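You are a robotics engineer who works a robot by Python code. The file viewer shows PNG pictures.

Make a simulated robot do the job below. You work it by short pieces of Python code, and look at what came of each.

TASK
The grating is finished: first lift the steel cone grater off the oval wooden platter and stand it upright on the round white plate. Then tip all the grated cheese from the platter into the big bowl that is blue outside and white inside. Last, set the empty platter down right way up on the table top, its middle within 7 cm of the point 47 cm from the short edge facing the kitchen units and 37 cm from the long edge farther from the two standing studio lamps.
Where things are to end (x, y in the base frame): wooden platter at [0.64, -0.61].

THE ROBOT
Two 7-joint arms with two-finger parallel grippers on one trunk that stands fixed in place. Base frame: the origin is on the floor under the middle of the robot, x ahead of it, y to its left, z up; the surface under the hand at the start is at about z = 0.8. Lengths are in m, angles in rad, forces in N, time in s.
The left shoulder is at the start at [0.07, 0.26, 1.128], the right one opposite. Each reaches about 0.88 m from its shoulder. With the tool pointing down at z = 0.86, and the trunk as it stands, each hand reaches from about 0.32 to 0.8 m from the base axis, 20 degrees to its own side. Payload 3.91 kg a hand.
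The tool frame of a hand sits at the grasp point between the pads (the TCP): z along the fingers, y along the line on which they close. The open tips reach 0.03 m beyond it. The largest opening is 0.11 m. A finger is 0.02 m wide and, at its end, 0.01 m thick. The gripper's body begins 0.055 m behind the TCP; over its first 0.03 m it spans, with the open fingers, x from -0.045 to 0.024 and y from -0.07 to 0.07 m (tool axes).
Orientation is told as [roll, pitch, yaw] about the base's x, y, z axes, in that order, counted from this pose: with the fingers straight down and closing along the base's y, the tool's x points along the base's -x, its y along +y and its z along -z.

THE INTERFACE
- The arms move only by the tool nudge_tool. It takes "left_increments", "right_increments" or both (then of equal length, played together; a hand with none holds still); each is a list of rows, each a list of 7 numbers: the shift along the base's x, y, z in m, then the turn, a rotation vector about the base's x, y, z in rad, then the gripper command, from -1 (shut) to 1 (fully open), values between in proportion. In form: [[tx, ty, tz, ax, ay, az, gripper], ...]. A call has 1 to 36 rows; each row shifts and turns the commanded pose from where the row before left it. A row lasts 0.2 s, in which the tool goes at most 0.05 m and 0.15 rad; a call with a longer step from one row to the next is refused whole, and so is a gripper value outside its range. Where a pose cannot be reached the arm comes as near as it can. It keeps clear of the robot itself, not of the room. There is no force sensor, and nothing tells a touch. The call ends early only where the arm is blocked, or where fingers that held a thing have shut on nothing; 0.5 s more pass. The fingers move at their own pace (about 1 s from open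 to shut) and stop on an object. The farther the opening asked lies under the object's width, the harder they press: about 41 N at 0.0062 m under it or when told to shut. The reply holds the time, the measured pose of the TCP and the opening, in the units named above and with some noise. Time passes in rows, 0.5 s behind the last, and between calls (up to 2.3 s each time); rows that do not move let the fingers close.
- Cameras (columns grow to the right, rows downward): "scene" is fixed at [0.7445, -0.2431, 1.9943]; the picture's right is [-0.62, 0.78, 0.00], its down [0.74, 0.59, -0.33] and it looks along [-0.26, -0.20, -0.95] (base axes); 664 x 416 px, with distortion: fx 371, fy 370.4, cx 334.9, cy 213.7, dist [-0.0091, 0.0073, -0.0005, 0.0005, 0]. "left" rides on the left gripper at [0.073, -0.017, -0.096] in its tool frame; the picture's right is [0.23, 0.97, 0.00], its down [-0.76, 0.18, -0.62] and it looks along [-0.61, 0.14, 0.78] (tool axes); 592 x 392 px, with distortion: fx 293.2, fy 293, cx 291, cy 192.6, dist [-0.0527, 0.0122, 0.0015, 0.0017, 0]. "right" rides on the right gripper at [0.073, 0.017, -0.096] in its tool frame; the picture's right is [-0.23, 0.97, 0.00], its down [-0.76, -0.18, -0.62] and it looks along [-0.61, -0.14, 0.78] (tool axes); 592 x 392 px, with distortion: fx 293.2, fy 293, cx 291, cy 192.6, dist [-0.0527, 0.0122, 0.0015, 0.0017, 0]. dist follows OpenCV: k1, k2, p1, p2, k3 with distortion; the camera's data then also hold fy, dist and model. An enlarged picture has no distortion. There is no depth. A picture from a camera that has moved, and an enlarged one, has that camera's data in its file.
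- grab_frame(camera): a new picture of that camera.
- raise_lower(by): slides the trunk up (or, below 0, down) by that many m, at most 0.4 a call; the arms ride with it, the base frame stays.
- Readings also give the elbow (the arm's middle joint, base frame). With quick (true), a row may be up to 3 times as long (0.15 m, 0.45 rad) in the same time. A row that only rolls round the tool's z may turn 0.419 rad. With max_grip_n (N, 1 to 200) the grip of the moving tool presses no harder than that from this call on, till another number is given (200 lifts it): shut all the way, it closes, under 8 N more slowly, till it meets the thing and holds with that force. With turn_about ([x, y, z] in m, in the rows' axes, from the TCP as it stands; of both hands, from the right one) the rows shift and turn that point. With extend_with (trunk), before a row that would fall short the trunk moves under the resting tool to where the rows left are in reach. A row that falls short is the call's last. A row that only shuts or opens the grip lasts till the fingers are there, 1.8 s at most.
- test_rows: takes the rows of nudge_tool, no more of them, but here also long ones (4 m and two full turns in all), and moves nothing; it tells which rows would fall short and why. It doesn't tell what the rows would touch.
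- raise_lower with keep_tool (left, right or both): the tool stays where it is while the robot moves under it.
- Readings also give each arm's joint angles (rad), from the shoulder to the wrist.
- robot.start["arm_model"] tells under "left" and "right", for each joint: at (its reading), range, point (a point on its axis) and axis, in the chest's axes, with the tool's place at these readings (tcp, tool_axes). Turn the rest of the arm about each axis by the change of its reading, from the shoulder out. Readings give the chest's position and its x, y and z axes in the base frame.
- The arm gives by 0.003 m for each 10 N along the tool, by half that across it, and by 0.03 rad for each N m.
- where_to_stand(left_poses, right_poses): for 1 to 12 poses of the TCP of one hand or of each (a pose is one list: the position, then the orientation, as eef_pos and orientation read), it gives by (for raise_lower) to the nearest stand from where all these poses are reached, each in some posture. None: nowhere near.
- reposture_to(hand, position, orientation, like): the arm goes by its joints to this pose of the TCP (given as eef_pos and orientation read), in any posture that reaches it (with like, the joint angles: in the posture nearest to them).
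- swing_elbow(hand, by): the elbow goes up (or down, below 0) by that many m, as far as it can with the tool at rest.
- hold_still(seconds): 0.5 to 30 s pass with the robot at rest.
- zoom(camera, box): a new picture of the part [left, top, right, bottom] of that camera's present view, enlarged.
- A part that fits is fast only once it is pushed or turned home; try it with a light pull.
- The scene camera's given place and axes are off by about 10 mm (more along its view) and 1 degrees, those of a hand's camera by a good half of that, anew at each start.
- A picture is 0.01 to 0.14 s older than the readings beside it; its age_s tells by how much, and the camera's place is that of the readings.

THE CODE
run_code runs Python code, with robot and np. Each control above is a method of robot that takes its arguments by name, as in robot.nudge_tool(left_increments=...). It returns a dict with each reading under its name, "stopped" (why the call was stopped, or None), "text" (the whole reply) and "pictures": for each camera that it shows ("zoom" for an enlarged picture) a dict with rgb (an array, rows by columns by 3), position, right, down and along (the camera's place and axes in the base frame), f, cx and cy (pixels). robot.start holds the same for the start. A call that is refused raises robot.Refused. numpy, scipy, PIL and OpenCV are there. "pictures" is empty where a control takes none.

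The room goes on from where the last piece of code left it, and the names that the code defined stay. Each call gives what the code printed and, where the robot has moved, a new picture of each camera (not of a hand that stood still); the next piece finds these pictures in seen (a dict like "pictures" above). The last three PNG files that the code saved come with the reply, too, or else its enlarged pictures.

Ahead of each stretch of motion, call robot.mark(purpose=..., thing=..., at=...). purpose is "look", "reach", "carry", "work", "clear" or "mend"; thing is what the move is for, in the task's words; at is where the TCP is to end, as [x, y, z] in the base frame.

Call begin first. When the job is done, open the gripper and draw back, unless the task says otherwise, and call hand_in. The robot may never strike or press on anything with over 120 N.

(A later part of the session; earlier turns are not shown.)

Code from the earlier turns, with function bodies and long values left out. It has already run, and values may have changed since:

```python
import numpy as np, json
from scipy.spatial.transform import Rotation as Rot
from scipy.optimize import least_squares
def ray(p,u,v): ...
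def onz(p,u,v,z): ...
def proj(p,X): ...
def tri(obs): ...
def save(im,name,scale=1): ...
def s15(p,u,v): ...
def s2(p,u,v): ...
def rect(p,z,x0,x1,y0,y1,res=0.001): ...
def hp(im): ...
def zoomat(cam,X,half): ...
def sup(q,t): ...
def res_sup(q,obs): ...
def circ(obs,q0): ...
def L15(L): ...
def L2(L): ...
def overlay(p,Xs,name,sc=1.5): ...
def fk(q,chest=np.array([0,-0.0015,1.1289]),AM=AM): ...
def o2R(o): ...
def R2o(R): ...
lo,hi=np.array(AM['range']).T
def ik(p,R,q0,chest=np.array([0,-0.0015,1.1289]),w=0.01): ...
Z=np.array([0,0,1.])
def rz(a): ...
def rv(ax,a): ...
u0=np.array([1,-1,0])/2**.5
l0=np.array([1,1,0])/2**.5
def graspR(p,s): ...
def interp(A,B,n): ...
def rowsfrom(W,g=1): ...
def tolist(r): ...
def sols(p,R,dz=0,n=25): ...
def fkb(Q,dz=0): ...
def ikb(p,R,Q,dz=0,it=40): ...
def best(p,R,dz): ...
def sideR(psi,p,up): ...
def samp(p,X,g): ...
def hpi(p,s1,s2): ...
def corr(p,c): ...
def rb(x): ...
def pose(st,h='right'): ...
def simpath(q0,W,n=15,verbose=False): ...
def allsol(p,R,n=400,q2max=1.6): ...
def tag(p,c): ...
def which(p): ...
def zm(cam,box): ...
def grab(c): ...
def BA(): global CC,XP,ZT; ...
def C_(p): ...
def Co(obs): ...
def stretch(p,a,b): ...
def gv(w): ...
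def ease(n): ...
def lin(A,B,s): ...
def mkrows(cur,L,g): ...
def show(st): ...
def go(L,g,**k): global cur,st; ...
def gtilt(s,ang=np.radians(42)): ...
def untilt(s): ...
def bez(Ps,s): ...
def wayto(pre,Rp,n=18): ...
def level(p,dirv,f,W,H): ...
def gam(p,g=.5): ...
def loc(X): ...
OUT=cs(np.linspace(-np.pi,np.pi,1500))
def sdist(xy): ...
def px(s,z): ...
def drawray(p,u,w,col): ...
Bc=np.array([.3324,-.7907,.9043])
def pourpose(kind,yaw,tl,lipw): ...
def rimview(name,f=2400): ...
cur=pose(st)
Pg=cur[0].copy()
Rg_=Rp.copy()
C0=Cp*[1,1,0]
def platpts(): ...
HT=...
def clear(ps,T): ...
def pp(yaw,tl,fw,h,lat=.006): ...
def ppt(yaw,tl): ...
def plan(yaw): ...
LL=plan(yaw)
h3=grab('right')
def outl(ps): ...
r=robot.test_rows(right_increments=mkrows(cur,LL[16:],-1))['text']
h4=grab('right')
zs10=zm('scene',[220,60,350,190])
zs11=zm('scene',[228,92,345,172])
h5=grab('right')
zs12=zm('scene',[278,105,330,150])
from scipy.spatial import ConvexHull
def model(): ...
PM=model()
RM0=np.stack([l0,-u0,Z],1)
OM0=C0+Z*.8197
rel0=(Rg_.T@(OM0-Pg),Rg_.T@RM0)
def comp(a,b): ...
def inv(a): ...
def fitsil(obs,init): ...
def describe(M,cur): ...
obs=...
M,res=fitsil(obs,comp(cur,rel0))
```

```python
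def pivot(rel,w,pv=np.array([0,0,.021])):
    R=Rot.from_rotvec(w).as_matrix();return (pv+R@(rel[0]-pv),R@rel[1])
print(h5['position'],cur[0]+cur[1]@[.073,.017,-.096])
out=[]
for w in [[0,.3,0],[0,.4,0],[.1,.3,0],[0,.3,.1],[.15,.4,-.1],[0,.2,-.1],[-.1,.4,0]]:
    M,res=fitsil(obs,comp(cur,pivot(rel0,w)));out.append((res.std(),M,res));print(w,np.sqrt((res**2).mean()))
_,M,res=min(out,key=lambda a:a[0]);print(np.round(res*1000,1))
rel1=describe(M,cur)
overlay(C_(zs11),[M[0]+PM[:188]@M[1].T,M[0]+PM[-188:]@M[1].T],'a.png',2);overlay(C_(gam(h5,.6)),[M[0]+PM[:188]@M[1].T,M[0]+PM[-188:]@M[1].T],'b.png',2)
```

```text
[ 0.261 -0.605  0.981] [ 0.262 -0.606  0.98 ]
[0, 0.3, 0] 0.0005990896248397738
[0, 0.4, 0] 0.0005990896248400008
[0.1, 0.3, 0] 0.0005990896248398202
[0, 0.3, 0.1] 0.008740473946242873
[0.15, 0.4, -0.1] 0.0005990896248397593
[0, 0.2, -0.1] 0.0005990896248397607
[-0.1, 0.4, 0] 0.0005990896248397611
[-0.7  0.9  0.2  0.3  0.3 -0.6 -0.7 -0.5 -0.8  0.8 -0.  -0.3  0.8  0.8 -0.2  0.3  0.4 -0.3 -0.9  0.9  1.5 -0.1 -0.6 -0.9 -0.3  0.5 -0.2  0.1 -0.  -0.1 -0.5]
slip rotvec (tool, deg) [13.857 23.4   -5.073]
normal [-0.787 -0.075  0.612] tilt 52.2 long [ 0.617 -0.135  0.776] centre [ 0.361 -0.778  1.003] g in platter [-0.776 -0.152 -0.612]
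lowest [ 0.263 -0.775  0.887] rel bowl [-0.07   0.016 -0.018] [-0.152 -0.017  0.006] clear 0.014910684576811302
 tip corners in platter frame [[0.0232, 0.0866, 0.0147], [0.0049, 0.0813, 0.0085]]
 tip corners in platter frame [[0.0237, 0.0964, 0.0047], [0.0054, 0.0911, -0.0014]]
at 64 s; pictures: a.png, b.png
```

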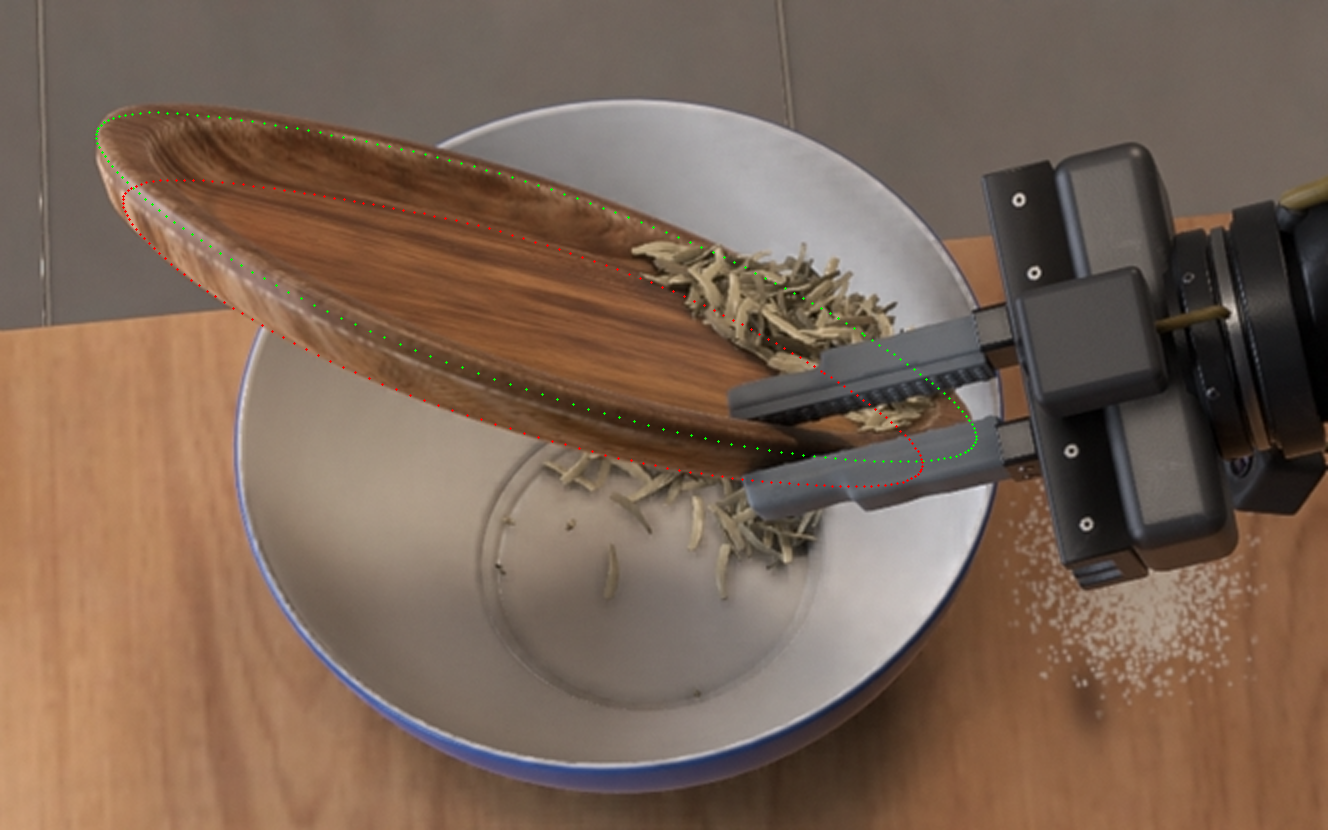

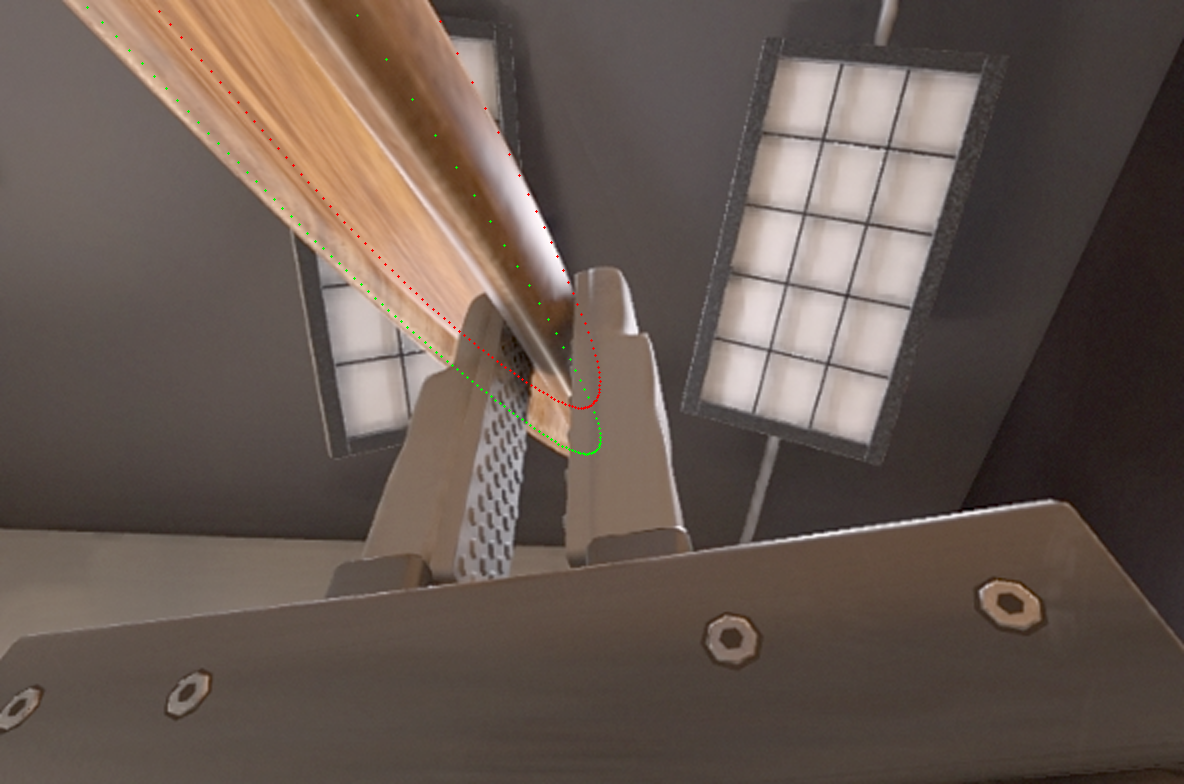

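```python
def onplat(p,u,v,M,z):
    o,r=ray(p,u,v);o=M[1].T@(o-M[0]);r=M[1].T@r;return o+r*(z-o[2])/r[2]
CH=np.array([onplat(C_(zs11),*L2([p_])[0],M,z) for p_,z in [((632,250),.013),((720,245),.02),((805,250),.028),((895,305),.028),((930,402),.018),((860,428),.01),((775,368),.009)]]);print(CH)
def torq(ps,rel):
    r=rel[0]+rel[1]@[0,0,.008]-np.array([0,0,.02]);return np.cross(r,-ps[1][2])
print('torque now',torq(cur,rel1))
ref=np.array([-.13,-.045,.022]);M1=comp(cur,rel1);c1_=cur
X0r=M1[0]+M1[1]@ref;print('ref now',X0r-Bc)
def target(phi,tilt,az):
    t=np.radians(tilt);ph=np.radians(phi);g=np.array([-np.sin(t)*np.cos(ph),-np.sin(t)*np.sin(ph),-np.cos(t)])
    gw=M1[1]@g;ax=np.cross(gw,-Z);R=rv(ax/np.linalg.norm(ax),np.arccos(gw@-Z))@c1_[1]
    a=np.arctan2(R[1,2],R[0,2]);return rz(np.radians(az)-a)@R
def place(R,X): return (X-R@(rel1[0]+rel1[1]@ref),R)
def plan2(phi,tilt,az,off,n=16):
    R1=target(phi,tilt,az);L=[]
    for k in range(1,n+1):
        t=k/n;s=t*t*(3-2*t)*.5+.5*t;R=lin(c1_,(c1_[0],R1),s)[1]
        w=min(1,t/.6);w=w*w*(3-2*w)
        L.append(place(R,X0r+(Bc+off-X0r)*w))
    return L
for az in [-42,-25,-10]:
    L=plan2(55,95,az,np.array([-.015,.01,.01]));rows=np.array(mkrows(cur,L,-1));Me=comp(L[-1],rel1)
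    print('az',az,'TCP',L[-1][0],'normal',Me[1][:,2],'steps',np.linalg.norm(rows[:,:3],axis=1).max().round(3),np.linalg.norm(rows[:,3:6],axis=1).max().round(3))
    print(' clear',np.round([clear(comp(p,rel1),PM) for p in L],3),round(min(clear(p,HT) for p in L),3))
    print(' tilt',np.round([np.degrees(np.arccos(comp(p,rel1)[1][2,2])) for p in L]))
    print(' ty',np.round([torq(p,rel1)[1] for p in L],3))
    print(' cheese r',np.round([np.linalg.norm((comp(p,rel1)[0]+CH@comp(p,rel1)[1].T-Bc)[:,:2],axis=1).max() for p in L],3))
    X=Me[0]+PM@Me[1].T;print(' lowest',X[X[:,2].argmin()]-Bc)
    Q=allsol(*L[-1],100,2.6);m=np.minimum(Q-lo,hi-Q).min(1);print(' best q',m.max().round(2),Q[m.argmax()])
    print(robot.test_rows(right_increments=tolist(rows))['text'])
```

```text
[[-0.089 -0.048  0.013]
 [-0.131 -0.047  0.02 ]
 [-0.157 -0.033  0.028]
 [-0.16   0.005  0.028]
 [-0.114  0.06   0.018]
 [-0.07   0.068  0.01 ]
 [-0.078  0.026  0.009]]
torque now [-0.03   0.051  0.071]
ref now [-0.069 -0.016  0.005]
az -42 TCP [ 0.299 -0.803  1.115] normal [-0.992 -0.092 -0.087] steps 0.015 0.082
 clear [0.017 0.021 0.026 0.031 0.035 0.04  0.044 0.047 0.051 0.055 0.05  0.046 0.042 0.037 0.034 0.031] 0.067
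 tilt [54. 56. 58. 61. 64. 67. 70. 74. 77. 80. 84. 87. 89. 92. 93. 95.]
 ty [0.052 0.052 0.053 0.053 0.053 0.053 0.052 0.051 0.049 0.047 0.045 0.043 0.04  0.038 0.036 0.034]
 cheese r [0.1   0.099 0.097 0.095 0.094 0.093 0.091 0.089 0.086 0.082 0.077 0.073 0.07  0.07  0.069 0.068]
 lowest [-0.004 -0.012 -0.005]
 best q 0.74 [-0.264  0.463  1.261  1.769 -0.689 -0.506  1.424]
every row is in reach
az -25 TCP [ 0.306 -0.808  1.115] normal [-0.922 -0.378 -0.087] steps 0.015 0.08
 clear [0.017 0.021 0.025 0.03  0.034 0.039 0.043 0.047 0.051 0.054 0.05  0.046 0.042 0.038 0.035 0.033] 0.068
 tilt [54. 55. 57. 60. 62. 66. 69. 72. 76. 79. 82. 86. 89. 91. 93. 95.]
 ty [0.051 0.052 0.052 0.052 0.051 0.051 0.05  0.049 0.047 0.046 0.044 0.042 0.039 0.038 0.036 0.034]
 cheese r [0.101 0.1   0.099 0.097 0.096 0.094 0.093 0.09  0.087 0.082 0.078 0.074 0.072 0.072 0.071 0.071]
 lowest [ 0.002 -0.008 -0.005]
 best q 0.68 [-0.473  0.639  1.22   1.577 -0.773 -0.111  1.523]
every row is in reach
az -10 TCP [ 0.314 -0.81   1.115] normal [-0.792 -0.604 -0.087] steps 0.015 0.084
 clear [0.017 0.02  0.024 0.029 0.034 0.038 0.043 0.047 0.051 0.052 0.049 0.045 0.042 0.039 0.036 0.034] 0.068
 tilt [53. 55. 57. 59. 61. 64. 67. 71. 74. 78. 81. 85. 88. 91. 93. 95.]
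 ty [0.051 0.051 0.051 0.051 0.05  0.049 0.048 0.047 0.046 0.044 0.042 0.04  0.039 0.037 0.036 0.034]
 cheese r [0.101 0.101 0.1   0.099 0.097 0.096 0.094 0.091 0.087 0.083 0.078 0.074 0.073 0.073 0.072 0.072]
 lowest [ 0.006 -0.003 -0.005]
 best q 0.58 [-0.57   0.802  1.177  1.339 -0.868  0.24   1.456]
every row is in reach
at 64 s; pictures: scene
```

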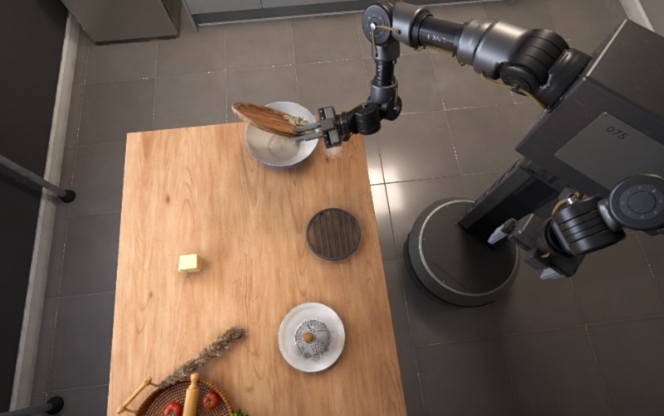

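```python
g0=-M1[1][2];phi0=np.degrees(np.arctan2(-g0[1],-g0[0]));t0_=np.degrees(np.arccos(-g0[2]));az0=np.degrees(np.arctan2(c1_[1][1,2],c1_[1][0,2]))
def sm(x): x=np.clip(x,0,1);return x*x*(3-2*x)
def plan3(az,off,n=22,phi1=60,tilt1=98):
    L=[]
    for k in range(1,n+1):
        t=k/n;a=sm(t/.8)*.6+.4*(1-(1-t)**2)*min(1,t*6);b=sm((t-.15)/.85)
        R=target(phi0+(phi1-phi0)*a,t0_+(tilt1-t0_)*b,az0+(az-az0)*sm(t))
        L.append(place(R,X0r+(Bc+off-X0r)*sm(t/.55)))
    return L
for az in [-40,-30]:
    L=plan3(az,np.array([-.012,.015,.012]));rows=np.array(mkrows(cur,L,-1));Me=comp(L[-1],rel1)
    print('az',az,'TCP',L[-1][0],'normal',Me[1][:,2],'steps',np.linalg.norm(rows[:,:3],axis=1).max().round(3),np.linalg.norm(rows[:,3:6],axis=1).max().round(3))
    print(' clear',np.round([clear(comp(p,rel1),PM) for p in L],3),round(min(clear(p,HT) for p in L),3))
    print(' tilt',np.round([np.degrees(np.arccos(comp(p,rel1)[1][2,2])) for p in L]))
    print(' torque',np.round([torq(p,rel1) for p in L],3).T)
    print(' cheese r',np.round([np.linalg.norm((comp(p,rel1)[0]+CH@comp(p,rel1)[1].T-Bc)[:,:2],axis=1).max() for p in L],3))
    print(' lowest',np.array([(lambda X:X[X[:,2].argmin()]-Bc)(comp(p,rel1)[0]+PM@comp(p,rel1)[1].T) for p in L[::3]]).T)
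    print(robot.test_rows(right_increments=mkrows(cur,L,-1))['text'])
```

```text
az -40 TCP [ 0.293 -0.817  1.113] normal [-0.986 -0.089 -0.139] steps 0.017 0.088
 clear [0.016 0.018 0.022 0.027 0.031 0.036 0.04  0.044 0.048 0.052 0.048 0.044 0.04  0.036 0.032 0.029 0.027 0.027 0.026 0.026 0.026 0.026] 0.065
 tilt [52. 52. 52. 52. 53. 55. 57. 59. 62. 66. 69. 73. 76. 80. 84. 87. 90. 93. 95. 97. 98. 98.]
 torque [[-0.03  -0.03  -0.03  -0.03  -0.03  -0.028 -0.026 -0.023 -0.019 -0.015 -0.011 -0.007 -0.002  0.002  0.007  0.011  0.015  0.019  0.022  0.024  0.026  0.026]
 [ 0.051  0.05   0.049  0.047  0.046  0.046  0.045  0.044  0.042  0.041  0.039  0.038  0.036  0.034  0.032  0.031  0.03   0.029  0.029  0.029  0.029  0.029]
 [ 0.07   0.07   0.069  0.067  0.066  0.064  0.062  0.059  0.056  0.052  0.048  0.043  0.038  0.034  0.03   0.026  0.022  0.02   0.018  0.016  0.015  0.015]]
 cheese r [0.101 0.1   0.098 0.096 0.095 0.094 0.093 0.091 0.089 0.087 0.083 0.078 0.073 0.072 0.071 0.07  0.07  0.07  0.07  0.07  0.07  0.07 ]
 lowest [[-0.068 -0.053 -0.027 -0.011 -0.002 -0.002 -0.     0.   ]
 [ 0.014  0.01   0.009  0.009  0.001 -0.011 -0.015 -0.015]
 [-0.017 -0.012 -0.008 -0.004 -0.004 -0.005 -0.005 -0.005]]
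every row is in reach
az -30 TCP [ 0.301 -0.821  1.113] normal [-0.956 -0.259 -0.139] steps 0.017 0.084
 clear [0.016 0.018 0.022 0.027 0.031 0.035 0.039 0.043 0.047 0.051 0.048 0.044 0.04  0.036 0.033 0.03  0.028 0.027 0.027 0.027 0.027 0.026] 0.065
 tilt [52. 52. 52. 52. 53. 55. 57. 59. 62. 66. 69. 73. 76. 80. 84. 87. 90. 93. 95. 97. 98. 98.]
 torque [[-0.03  -0.03  -0.03  -0.03  -0.03  -0.028 -0.026 -0.023 -0.019 -0.015 -0.011 -0.007 -0.002  0.002  0.007  0.011  0.015  0.019  0.022  0.024  0.026  0.026]
 [ 0.051  0.05   0.049  0.047  0.046  0.046  0.045  0.044  0.042  0.041  0.039  0.038  0.036  0.034  0.032  0.031  0.03   0.029  0.029  0.029  0.029  0.029]
 [ 0.07   0.07   0.069  0.067  0.066  0.064  0.062  0.059  0.056  0.052  0.048  0.043  0.038  0.034  0.03   0.026  0.022  0.02   0.018  0.016  0.015  0.015]]
 cheese r [0.101 0.1   0.099 0.097 0.096 0.095 0.094 0.093 0.091 0.088 0.084 0.079 0.073 0.072 0.072 0.071 0.071 0.071 0.071 0.071 0.071 0.071]
 lowest [[-0.068 -0.053 -0.028 -0.011 -0.     0.002  0.005  0.005]
 [ 0.014  0.01   0.009  0.009  0.003 -0.009 -0.013 -0.013]
 [-0.017 -0.012 -0.008 -0.004 -0.004 -0.005 -0.005 -0.005]]
every row is in reach
at 64 s; pictures: scene
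```

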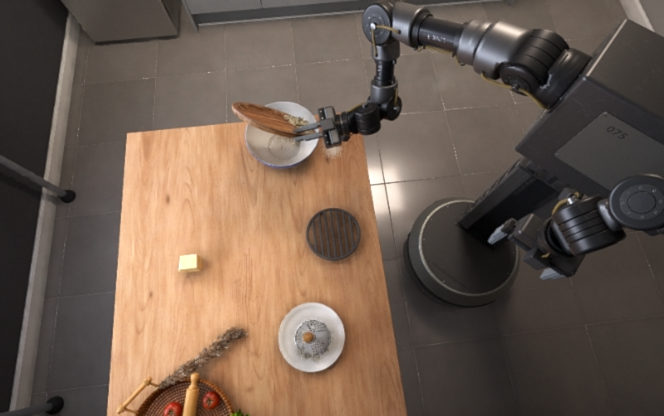

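```python
L3=plan3(-40,np.array([-.010,.015,.012]))
robot.mark(purpose='work',thing='grated cheese into the big bowl',at=L3[-1][0].tolist())
go(L3[:11],-1)
h6=grab('right');Mx=comp(cur,rel1)
zs13=zm('scene',[220,60,350,190]);overlay(C_(zs13),[Mx[0]+PM[:188]@Mx[1].T],'b.png',2)
save(np.hstack([gam(h5,.6)['rgb'][:300,:400],gam(h6,.6)['rgb'][:300,:400]]),'a.png',1.6)
```

```text
t 66.5 stopped None pos [0.3864, -0.7481, 1.106] ori [0.525, -1.084, -1.309] w 0.0137 
 q [-0.25, 1.829, -0.927, 1.864, 0.595, -0.813, 2.279] elbow [0.1083, -0.6305, 1.4452] chest [0.0007, -0.0003, 1.3786]
 err [ 0.001  0.    -0.   ] [-0.005  0.002 -0.009]
at 67 s; pictures: scene, right, b.png, a.png
```

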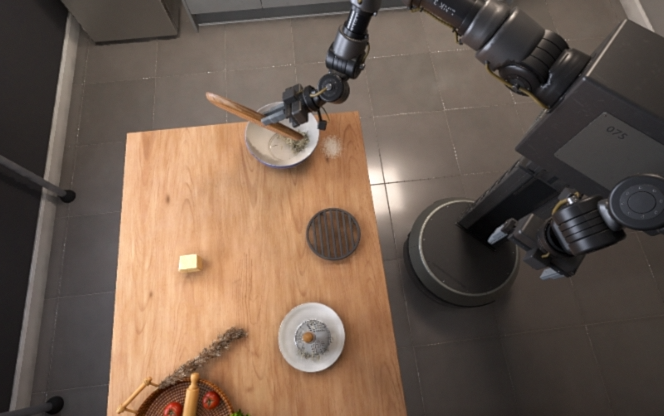

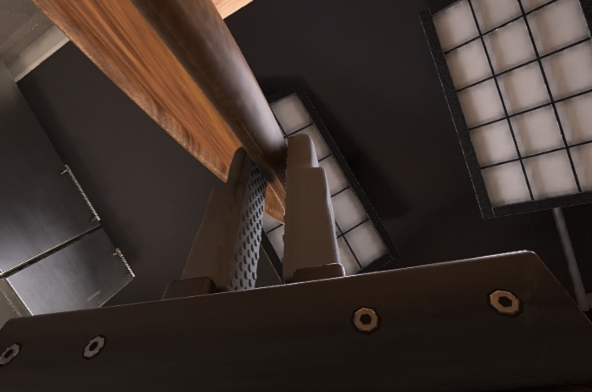

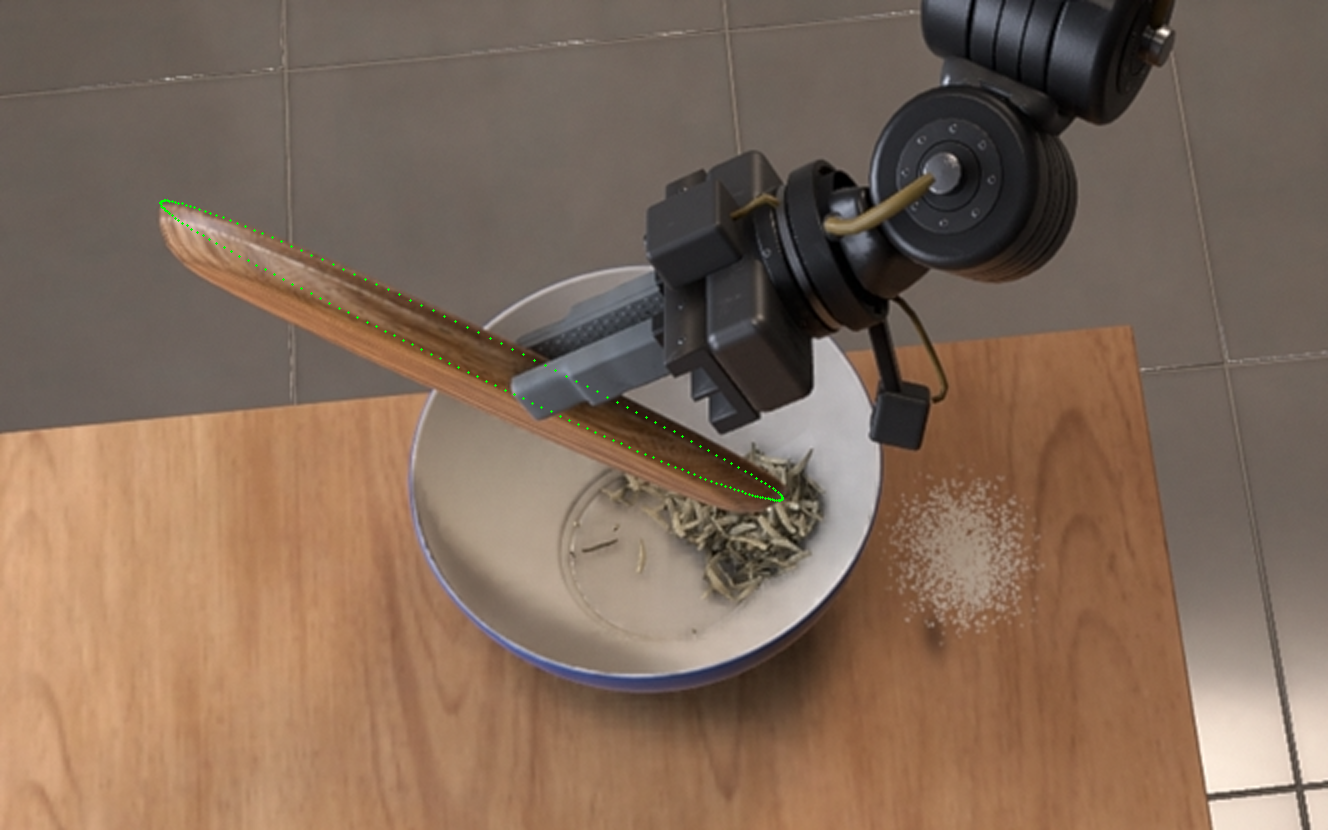

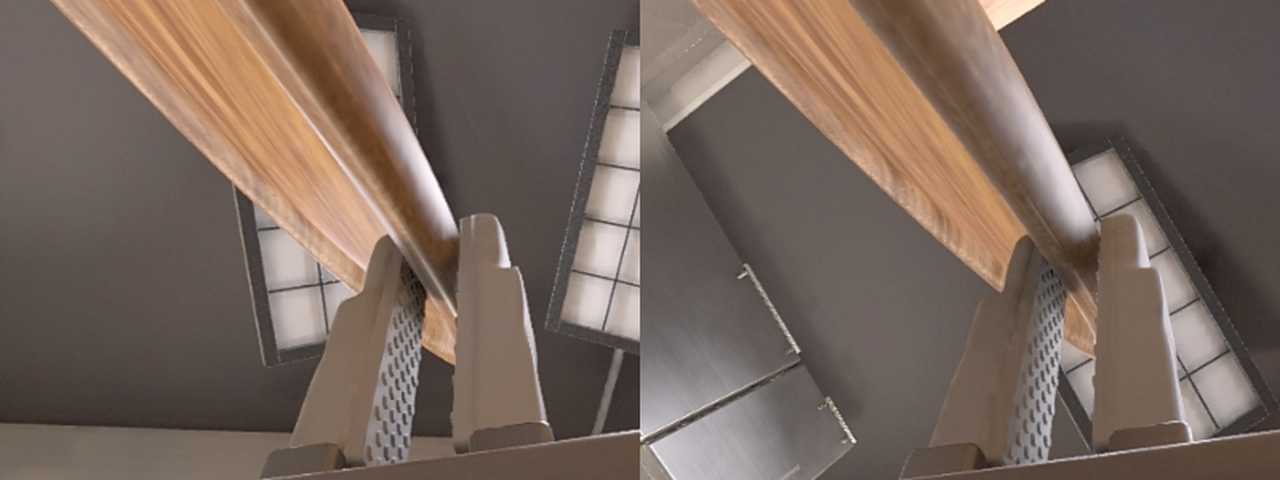

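```python
def box(x,y,z,n=(3,4,3)): return [[a,b,c] for a in np.linspace(*x,n[0]) for b in np.linspace(*y,n[1]) for c in np.linspace(*z,n[2])]
def handpts(w):
    P=box((-.02,.024),(-.057,.057),(-.055,-.105),(3,9,4))+box((-.045,-.02),(-.017,.017),(-.055,-.095))+box((.063,.099),(.001,.037),(-.088,-.124))
    P+=[[.04*np.cos(a),.04*np.sin(a),z] for a in np.linspace(0,6.28,12) for z in(-.11,-.14)]
    for s in(-1,1): P+=box((-.011,.011),(s*w/2,s*(w/2+.015)),(.003,-.055),(2,2,6))
    return np.array(P)
Tc=np.array([.482,-.454])
def trivclear(X):
    d=np.linalg.norm(X[:,:2]-Tc,axis=1)-.09;h=X[:,2]-.820
    return np.where((d>0)&(h>0),np.hypot(d,h),np.maximum(d,h)).min()
def setpose(yw,c,rel,tl=np.radians(2.4)):
    R=rz(yw)@RM0;far=np.array([0,-.089,0]);Xf=np.array([*c,.8006])+R@far;R=R@rv([1,0,0],tl)
    Mm=(Xf-R@far,R);return comp(Mm,inv(rel)),Mm
HP=handpts(.04)
for yw in [0,-20,-35,-50]:
    for c in [(.64,-.61),(.655,-.615),(.66,-.625)]:
        ps,Mm=setpose(np.radians(yw),c,rel1);X=ps[0]+handpts(.014)@ps[1].T
        Q=allsol(*ps,100,2.6);m=np.minimum(Q-lo,hi-Q).min(1)
        print(yw,c,'hand-trivet',trivclear(X).round(3),'hand minz',X[:,2].min().round(3),'plat-trivet',trivclear(Mm[0]+PM@Mm[1].T).round(3),'TCP',ps[0],m.max().round(2),Q[m.argmax()])
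```

```text
0 (0.64, -0.61) hand-trivet 0.003 hand minz 0.813 plat-trivet 0.03 TCP [ 0.566 -0.533  0.834] 1.19 [ 0.316  0.862 -0.835  1.22   0.004 -0.398  0.122]
0 (0.655, -0.615) hand-trivet 0.003 hand minz 0.813 plat-trivet 0.044 TCP [ 0.581 -0.538  0.834] 1.12 [ 0.418  0.868 -0.976  1.153  0.011 -0.368  0.204]
0 (0.66, -0.625) hand-trivet 0.003 hand minz 0.813 plat-trivet 0.055 TCP [ 0.586 -0.548  0.834] 1.07 [ 0.44   0.865 -0.987  1.108 -0.002 -0.333  0.211]
-20 (0.64, -0.61) hand-trivet 0.003 hand minz 0.813 plat-trivet 0.022 TCP [ 0.597 -0.512  0.834] 1.13 [ 0.687  0.805 -1.415  1.167  0.019 -0.774  0.709]
-20 (0.655, -0.615) hand-trivet 0.003 hand minz 0.813 plat-trivet 0.035 TCP [ 0.612 -0.517  0.834] 1.06 [ 0.688  0.773 -1.365  1.093 -0.    -0.732  0.674]
-20 (0.66, -0.625) hand-trivet 0.003 hand minz 0.813 plat-trivet 0.046 TCP [ 0.617 -0.527  0.834] 1.01 [ 0.654  0.76  -1.272  1.05   0.001 -0.695  0.598]
-35 (0.64, -0.61) hand-trivet 0.003 hand minz 0.813 plat-trivet 0.009 TCP [ 0.624 -0.504  0.834] 0.95 [ 0.636  0.625 -1.12   0.989 -0.    -0.95   0.621]
-35 (0.655, -0.615) hand-trivet 0.014 hand minz 0.813 plat-trivet 0.02 TCP [ 0.639 -0.509  0.834] 0.86 [ 0.658  0.585 -1.088  0.895  0.002 -0.9    0.576]
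-35 (0.66, -0.625) hand-trivet 0.015 hand minz 0.813 plat-trivet 0.031 TCP [ 0.644 -0.519  0.834] 0.81 [ 0.673  0.578 -1.086  0.844 -0.01  -0.861  0.573]
-50 (0.64, -0.61) hand-trivet 0.015 hand minz 0.813 plat-trivet -0.004 TCP [ 0.652 -0.504  0.834] 0.57 [ 0.77   0.421 -1.095  0.609 -0.076 -0.997  0.761]
-50 (0.655, -0.615) hand-trivet 0.015 hand minz 0.813 plat-trivet 0.006 TCP [ 0.667 -0.509  0.834] 0.34 [ 0.816  0.325 -1.044  0.379 -0.006 -0.875  0.644]
Traceback (most recent call last):
  File "code49", line 20, in <module>
    print(yw,c,'hand-trivet',trivclear(X).round(3),'hand minz',X[:,2].min().round(3),'plat-trivet',trivclear(Mm[0]+PM@Mm[1].T).round(3),'TCP',ps[0],m.max().round(2),Q[m.argmax()])
                                                                                                                                                    ~~~~~^^
ValueError: zero-size array to reduction operation maximum which has no identity
at 67 s; pictures: none, as the robot has not moved
```

```python
def retplan(start,rel,yw=-35,c=(.655,-.618),n=24,hend=.012):
    ps,Mm=setpose(np.radians(yw),c,rel);Ms=comp(start,rel);L=[]
    a=Ms[0];b=Mm[0]+Z*hend
    for k in range(1,n+1):
        t=k/n;R=lin(Ms,Mm,sm(t/.8))[1]
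        p=bez([a,a+[.03,.01,.01],b+[-.01,-.01,.16],b],sm(t))
        L.append(comp((p,R),inv(rel)))
    return L
Lr=retplan(L3[19],rel1);rows=np.array(mkrows(L3[19],Lr,-1))
print('steps',np.linalg.norm(rows[:,:3],axis=1).max().round(3),np.linalg.norm(rows[:,3:6],axis=1).max().round(3))
print('clear',np.round([clear(comp(p,rel1),PM) for p in Lr],3),round(min(clear(p,HP) for p in Lr),3))
print('triv',np.round([trivclear(comp(p,rel1)[0]+PM@comp(p,rel1)[1].T) for p in Lr],3))
print('torque',np.round([torq(p,rel1) for p in Lr],3).T)
print(np.array([p for p,_ in Lr]).T)
print(robot.test_rows(right_increments=mkrows(cur,L3[11:20]+Lr,-1))['text'])
```

```text
steps 0.042 0.15
clear [0.026 0.026 0.027 0.028 0.03  0.034 0.037 0.041 0.043 0.04  0.034 0.025 0.016 0.008 0.009 0.025 0.044 0.062 0.077 0.09  0.099 0.105 0.108 0.11 ] 0.134
triv [0.259 0.261 0.263 0.265 0.266 0.265 0.26  0.253 0.241 0.226 0.208 0.189 0.168 0.148 0.129 0.111 0.094 0.077 0.061 0.047 0.037 0.03  0.027 0.026]
torque [[ 0.023  0.021  0.017  0.012  0.006 -0.002 -0.011 -0.021 -0.031 -0.041 -0.05  -0.059 -0.066 -0.072 -0.076 -0.08  -0.082 -0.083 -0.084 -0.084 -0.084 -0.084
  -0.084 -0.084]
 [ 0.029  0.031  0.032  0.034  0.036  0.037  0.038  0.037  0.036  0.033  0.029  0.024  0.019  0.013  0.008  0.003 -0.001 -0.003 -0.004 -0.004 -0.004 -0.004
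  -0.004 -0.004]
 [ 0.017  0.02   0.024  0.029  0.034  0.04   0.046  0.051  0.055  0.058  0.059  0.059  0.058  0.056  0.053  0.05   0.048  0.046  0.045  0.045  0.045  0.045
   0.045  0.045]]
[[ 0.302  0.305  0.311  0.32   0.332  0.348  0.367  0.39   0.415  0.442  0.47   0.498  0.525  0.549  0.571  0.59   0.606  0.617  0.626  0.633  0.636  0.638
   0.639  0.639]
 [-0.815 -0.813 -0.809 -0.803 -0.794 -0.781 -0.765 -0.746 -0.724 -0.699 -0.673 -0.647 -0.621 -0.597 -0.576 -0.558 -0.543 -0.531 -0.523 -0.518 -0.515 -0.513
  -0.512 -0.512]
 [ 1.114  1.114  1.115  1.114  1.113  1.11   1.105  1.097  1.087  1.074  1.059  1.041  1.022  1.001  0.979  0.957  0.935  0.914  0.896  0.88   0.866  0.855
   0.848  0.846]]
every row is in reach
at 67 s; pictures: scene
```

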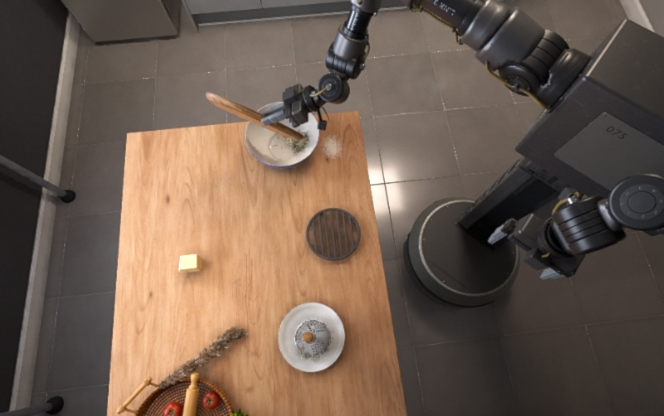

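```python
robot.mark(purpose='work',thing='grated cheese into the big bowl',at=L3[20][0].tolist())
go([lin(L3[10],L3[11],.4)]+L3[11:21],-1)
h7=grab('right');Mx=comp(cur,rel1)
zs14=zm('scene',[205,40,365,200]);overlay(C_(zs14),[Mx[0]+PM[:188]@Mx[1].T],'b.png',2)
save(np.hstack([gam(h6,.6)['rgb'][:300,:400],gam(h7,.6)['rgb'][:300,:400]]),'a.png',1.6)
```

```text
t 69.5 stopped None pos [0.2968, -0.8173, 1.1127] ori [1.19, -0.692, -2.015] w 0.0134 
 q [-0.18, 1.791, -1.386, 1.655, 1.094, -0.641, 2.817] elbow [0.0832, -0.6396, 1.4302] chest [0.0006, -0.0005, 1.3787]
 err [ 0.    -0.001 -0.   ] [ 0.002 -0.     0.003]
at 69 s; pictures: scene, right, b.png, a.png
```

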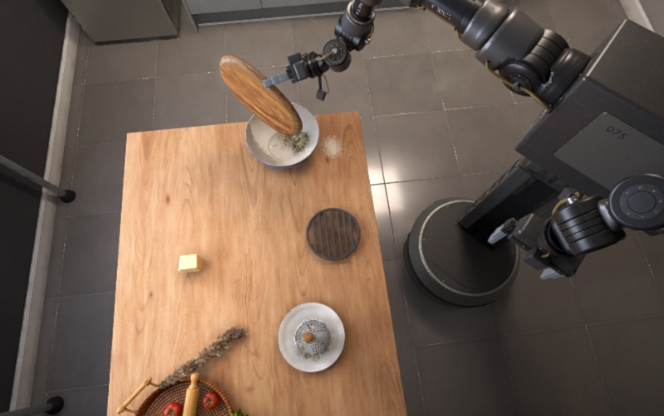

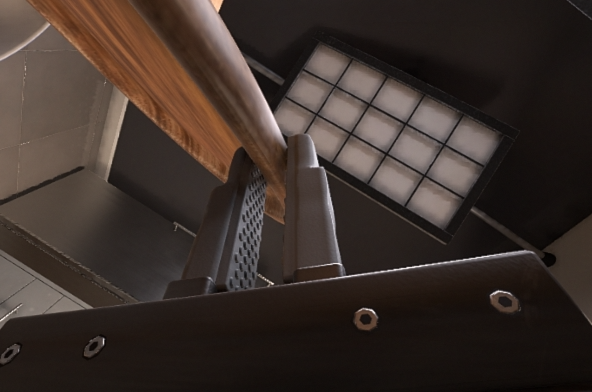

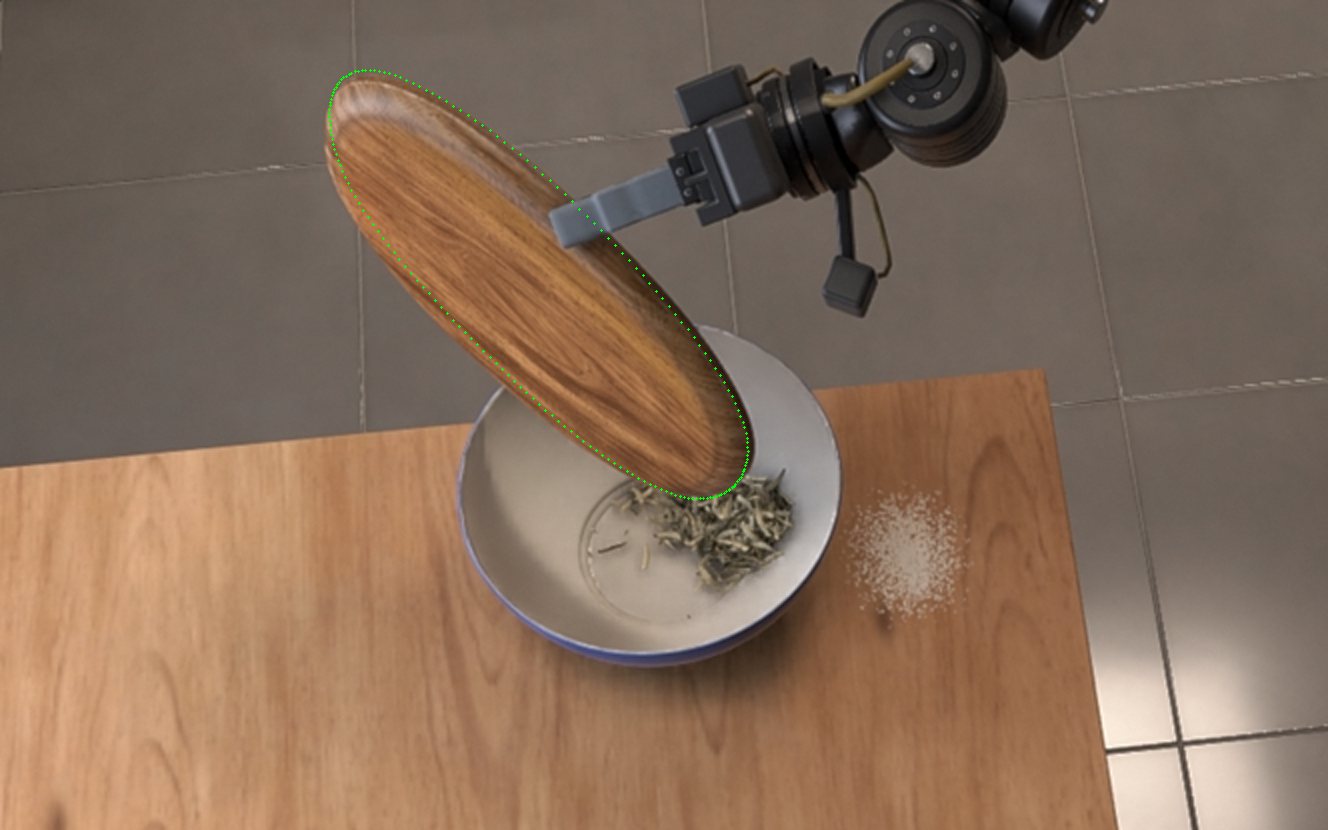

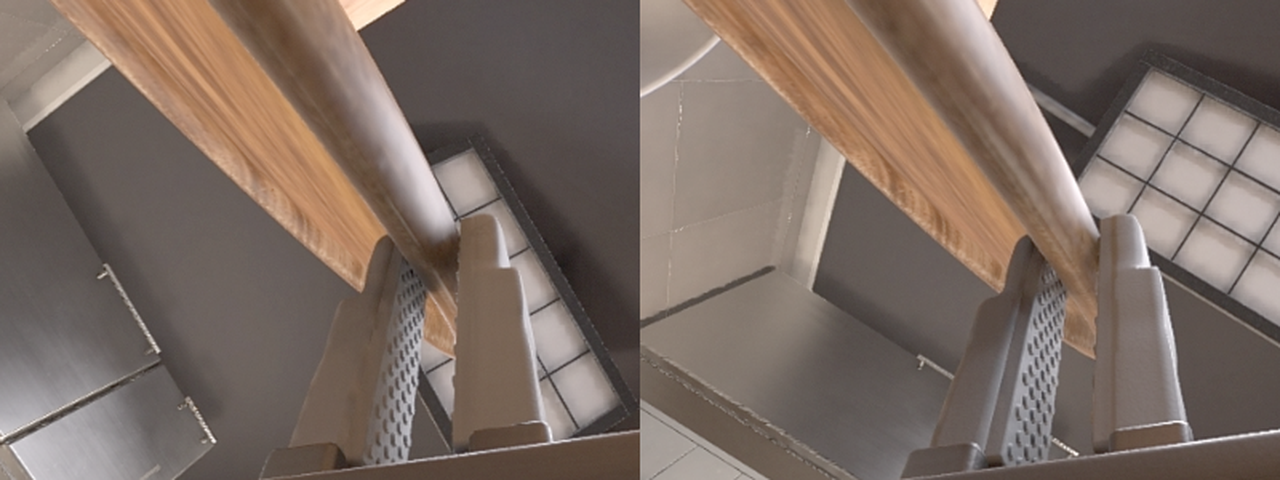

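```python
psF,MF=setpose(np.radians(-35),(.655,-.618),rel1);azF=np.degrees(np.arctan2(psF[1][1,2],psF[1][0,2]))
Ms=comp(L3[20],rel1);n=26;Lr=[];a=Ms[0];b=MF[0]+Z*.045
for k in range(1,n+1):
    t=k/n;s=sm(t/.85);R=target(60+30*sm(t/.7),97.6+(2.4-97.6)*s,-40+(azF+40)*sm(t))
    p=bez([a,a+[.02,.01,.04],b+[-.01,-.01,.17],b],sm(t));Lr.append((p-R@rel1[0],R))
rows=np.array(mkrows(cur,Lr,-1))
print('steps',np.linalg.norm(rows[:,:3],axis=1).max().round(3),np.linalg.norm(rows[:,3:6],axis=1).max().round(3),Lr[-1][0]-psF[0],Rot.from_matrix(Lr[-1][1]@psF[1].T).as_rotvec())
print('clear',np.round([clear(comp(p,rel1),PM) for p in Lr],3),round(min(clear(p,HP) for p in Lr),3))
print('torque',np.round([torq(p,rel1) for p in Lr],3).T[1])
print(np.array([p for p,_ in Lr]).T)
print(robot.test_rows(right_increments=mkrows(cur,Lr+[psF,(psF[0]-psF[1][:,2]*.1+Z*.05,psF[1])],-1))['text'])
```

```text
steps 0.043 0.225 [0.    0.    0.045] [ 0. -0. -0.]
clear [0.026 0.028 0.031 0.035 0.04  0.046 0.053 0.058 0.062 0.063 0.061 0.058 0.055 0.053 0.053 0.053 0.053 0.056 0.062 0.069 0.076 0.083 0.09  0.094 0.097 0.098] 0.172
torque [ 0.029  0.028  0.026  0.024  0.022  0.019  0.015  0.012  0.008  0.005  0.001 -0.001 -0.003 -0.005 -0.006 -0.006 -0.006 -0.005 -0.005 -0.005 -0.004 -0.004
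 -0.004 -0.004 -0.004 -0.004]
[[ 0.298  0.302  0.308  0.317  0.33   0.347  0.368  0.393  0.421  0.451  0.48   0.507  0.53   0.547  0.563  0.577  0.591  0.603  0.613  0.622  0.628  0.633
   0.636  0.638  0.639  0.639]
 [-0.817 -0.817 -0.818 -0.817 -0.816 -0.812 -0.806 -0.797 -0.783 -0.764 -0.74  -0.71  -0.677 -0.644 -0.615 -0.59  -0.569 -0.552 -0.539 -0.528 -0.521 -0.517
  -0.514 -0.513 -0.512 -0.512]
 [ 1.114  1.117  1.122  1.127  1.133  1.138  1.141  1.142  1.14   1.136  1.127  1.115  1.1    1.082  1.061  1.038  1.015  0.991  0.967  0.945  0.926  0.91
   0.897  0.887  0.881  0.879]]
every row is in reach
at 69 s; pictures: scene
```

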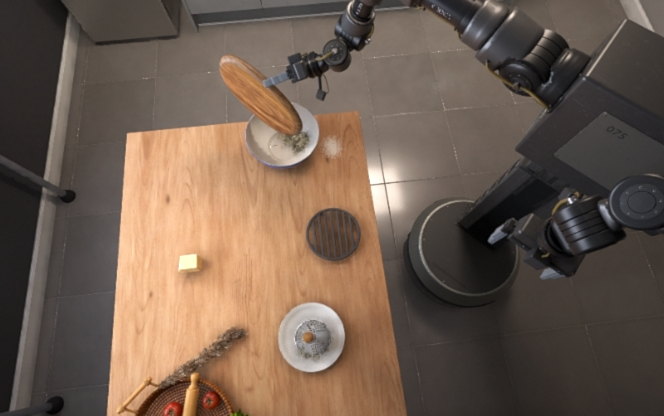

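```python
e0_=Rot.from_matrix(Ms[1]).as_euler('ZXZ');e1_=Rot.from_matrix(MF[1]).as_euler('ZXZ');print(np.degrees(e0_),np.degrees(e1_))
n=26;Lr=[]
for k in range(1,n+1):
    t=k/n;s=sm(t/.9);e=e0_+(e1_-e0_)*s
    p=bez([a,a+[.02,.01,.04],b+[-.01,-.01,.19],b],sm(t));Lr.append(comp((p,Rot.from_euler('ZXZ',e).as_matrix()),inv(rel1)))
rows=np.array(mkrows(cur,Lr,-1))
print('steps',np.linalg.norm(rows[:,:3],axis=1).max().round(3),np.linalg.norm(rows[:,3:6],axis=1).max().round(3))
print('clear',np.round([clear(comp(p,rel1),PM) for p in Lr],3),round(min(clear(p,HP) for p in Lr),3))
print('torque',np.round([torq(p,rel1) for p in Lr],3).T[1])
print(robot.test_rows(right_increments=mkrows(cur,Lr+[psF,(psF[0]-psF[1][:,2]*.1+Z*.05,psF[1])],-1))['text'])
```

```text
[-84.745  97.621  30.04 ] [10.   2.4 -0. ]
steps 0.042 0.139
clear [0.026 0.028 0.03  0.034 0.039 0.044 0.05  0.055 0.059 0.061 0.06  0.057 0.054 0.052 0.051 0.052 0.054 0.059 0.065 0.071 0.077 0.083 0.089 0.094 0.097 0.098] 0.171
torque [ 0.029  0.028  0.027  0.026  0.024  0.022  0.02   0.017  0.014  0.011  0.008  0.005  0.002 -0.    -0.002 -0.003 -0.004 -0.005 -0.005 -0.005 -0.005 -0.004
 -0.004 -0.004 -0.004 -0.004]
every row is in reach
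at 69 s; pictures: scene
```

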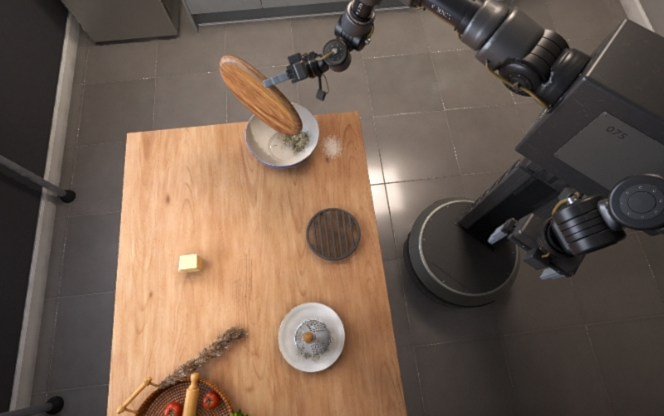

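```python
robot.mark(purpose='carry',thing='oval wooden platter',at=psF[0].tolist())
go(Lr,-1)
h8=grab('right');Mx=comp(cur,rel1)
zs15=zm('scene',[200,180,370,305]);overlay(C_(zs15),[Mx[0]+PM[:188]@Mx[1].T],'b.png',2)
save(gam(h8,.7),'a.png',2)
zs16=zm('scene',[228,92,345,172]);save(zs16,'c.png',1.5)
```

```text
t 76.7 stopped None pos [0.64, -0.5124, 0.8804] ori [-0.8, -0.327, 0.441] w 0.0135 
 q [0.874, 0.721, -1.414, 1.087, -0.354, -0.965, 1.079] elbow [0.3095, -0.486, 1.1849] chest [0.0011, -0.0009, 1.3776]
 err [ 0.001 -0.     0.002] [ 0.005 -0.002 -0.   ]
at 77 s; pictures: scene, right, b.png, a.png, c.png
```

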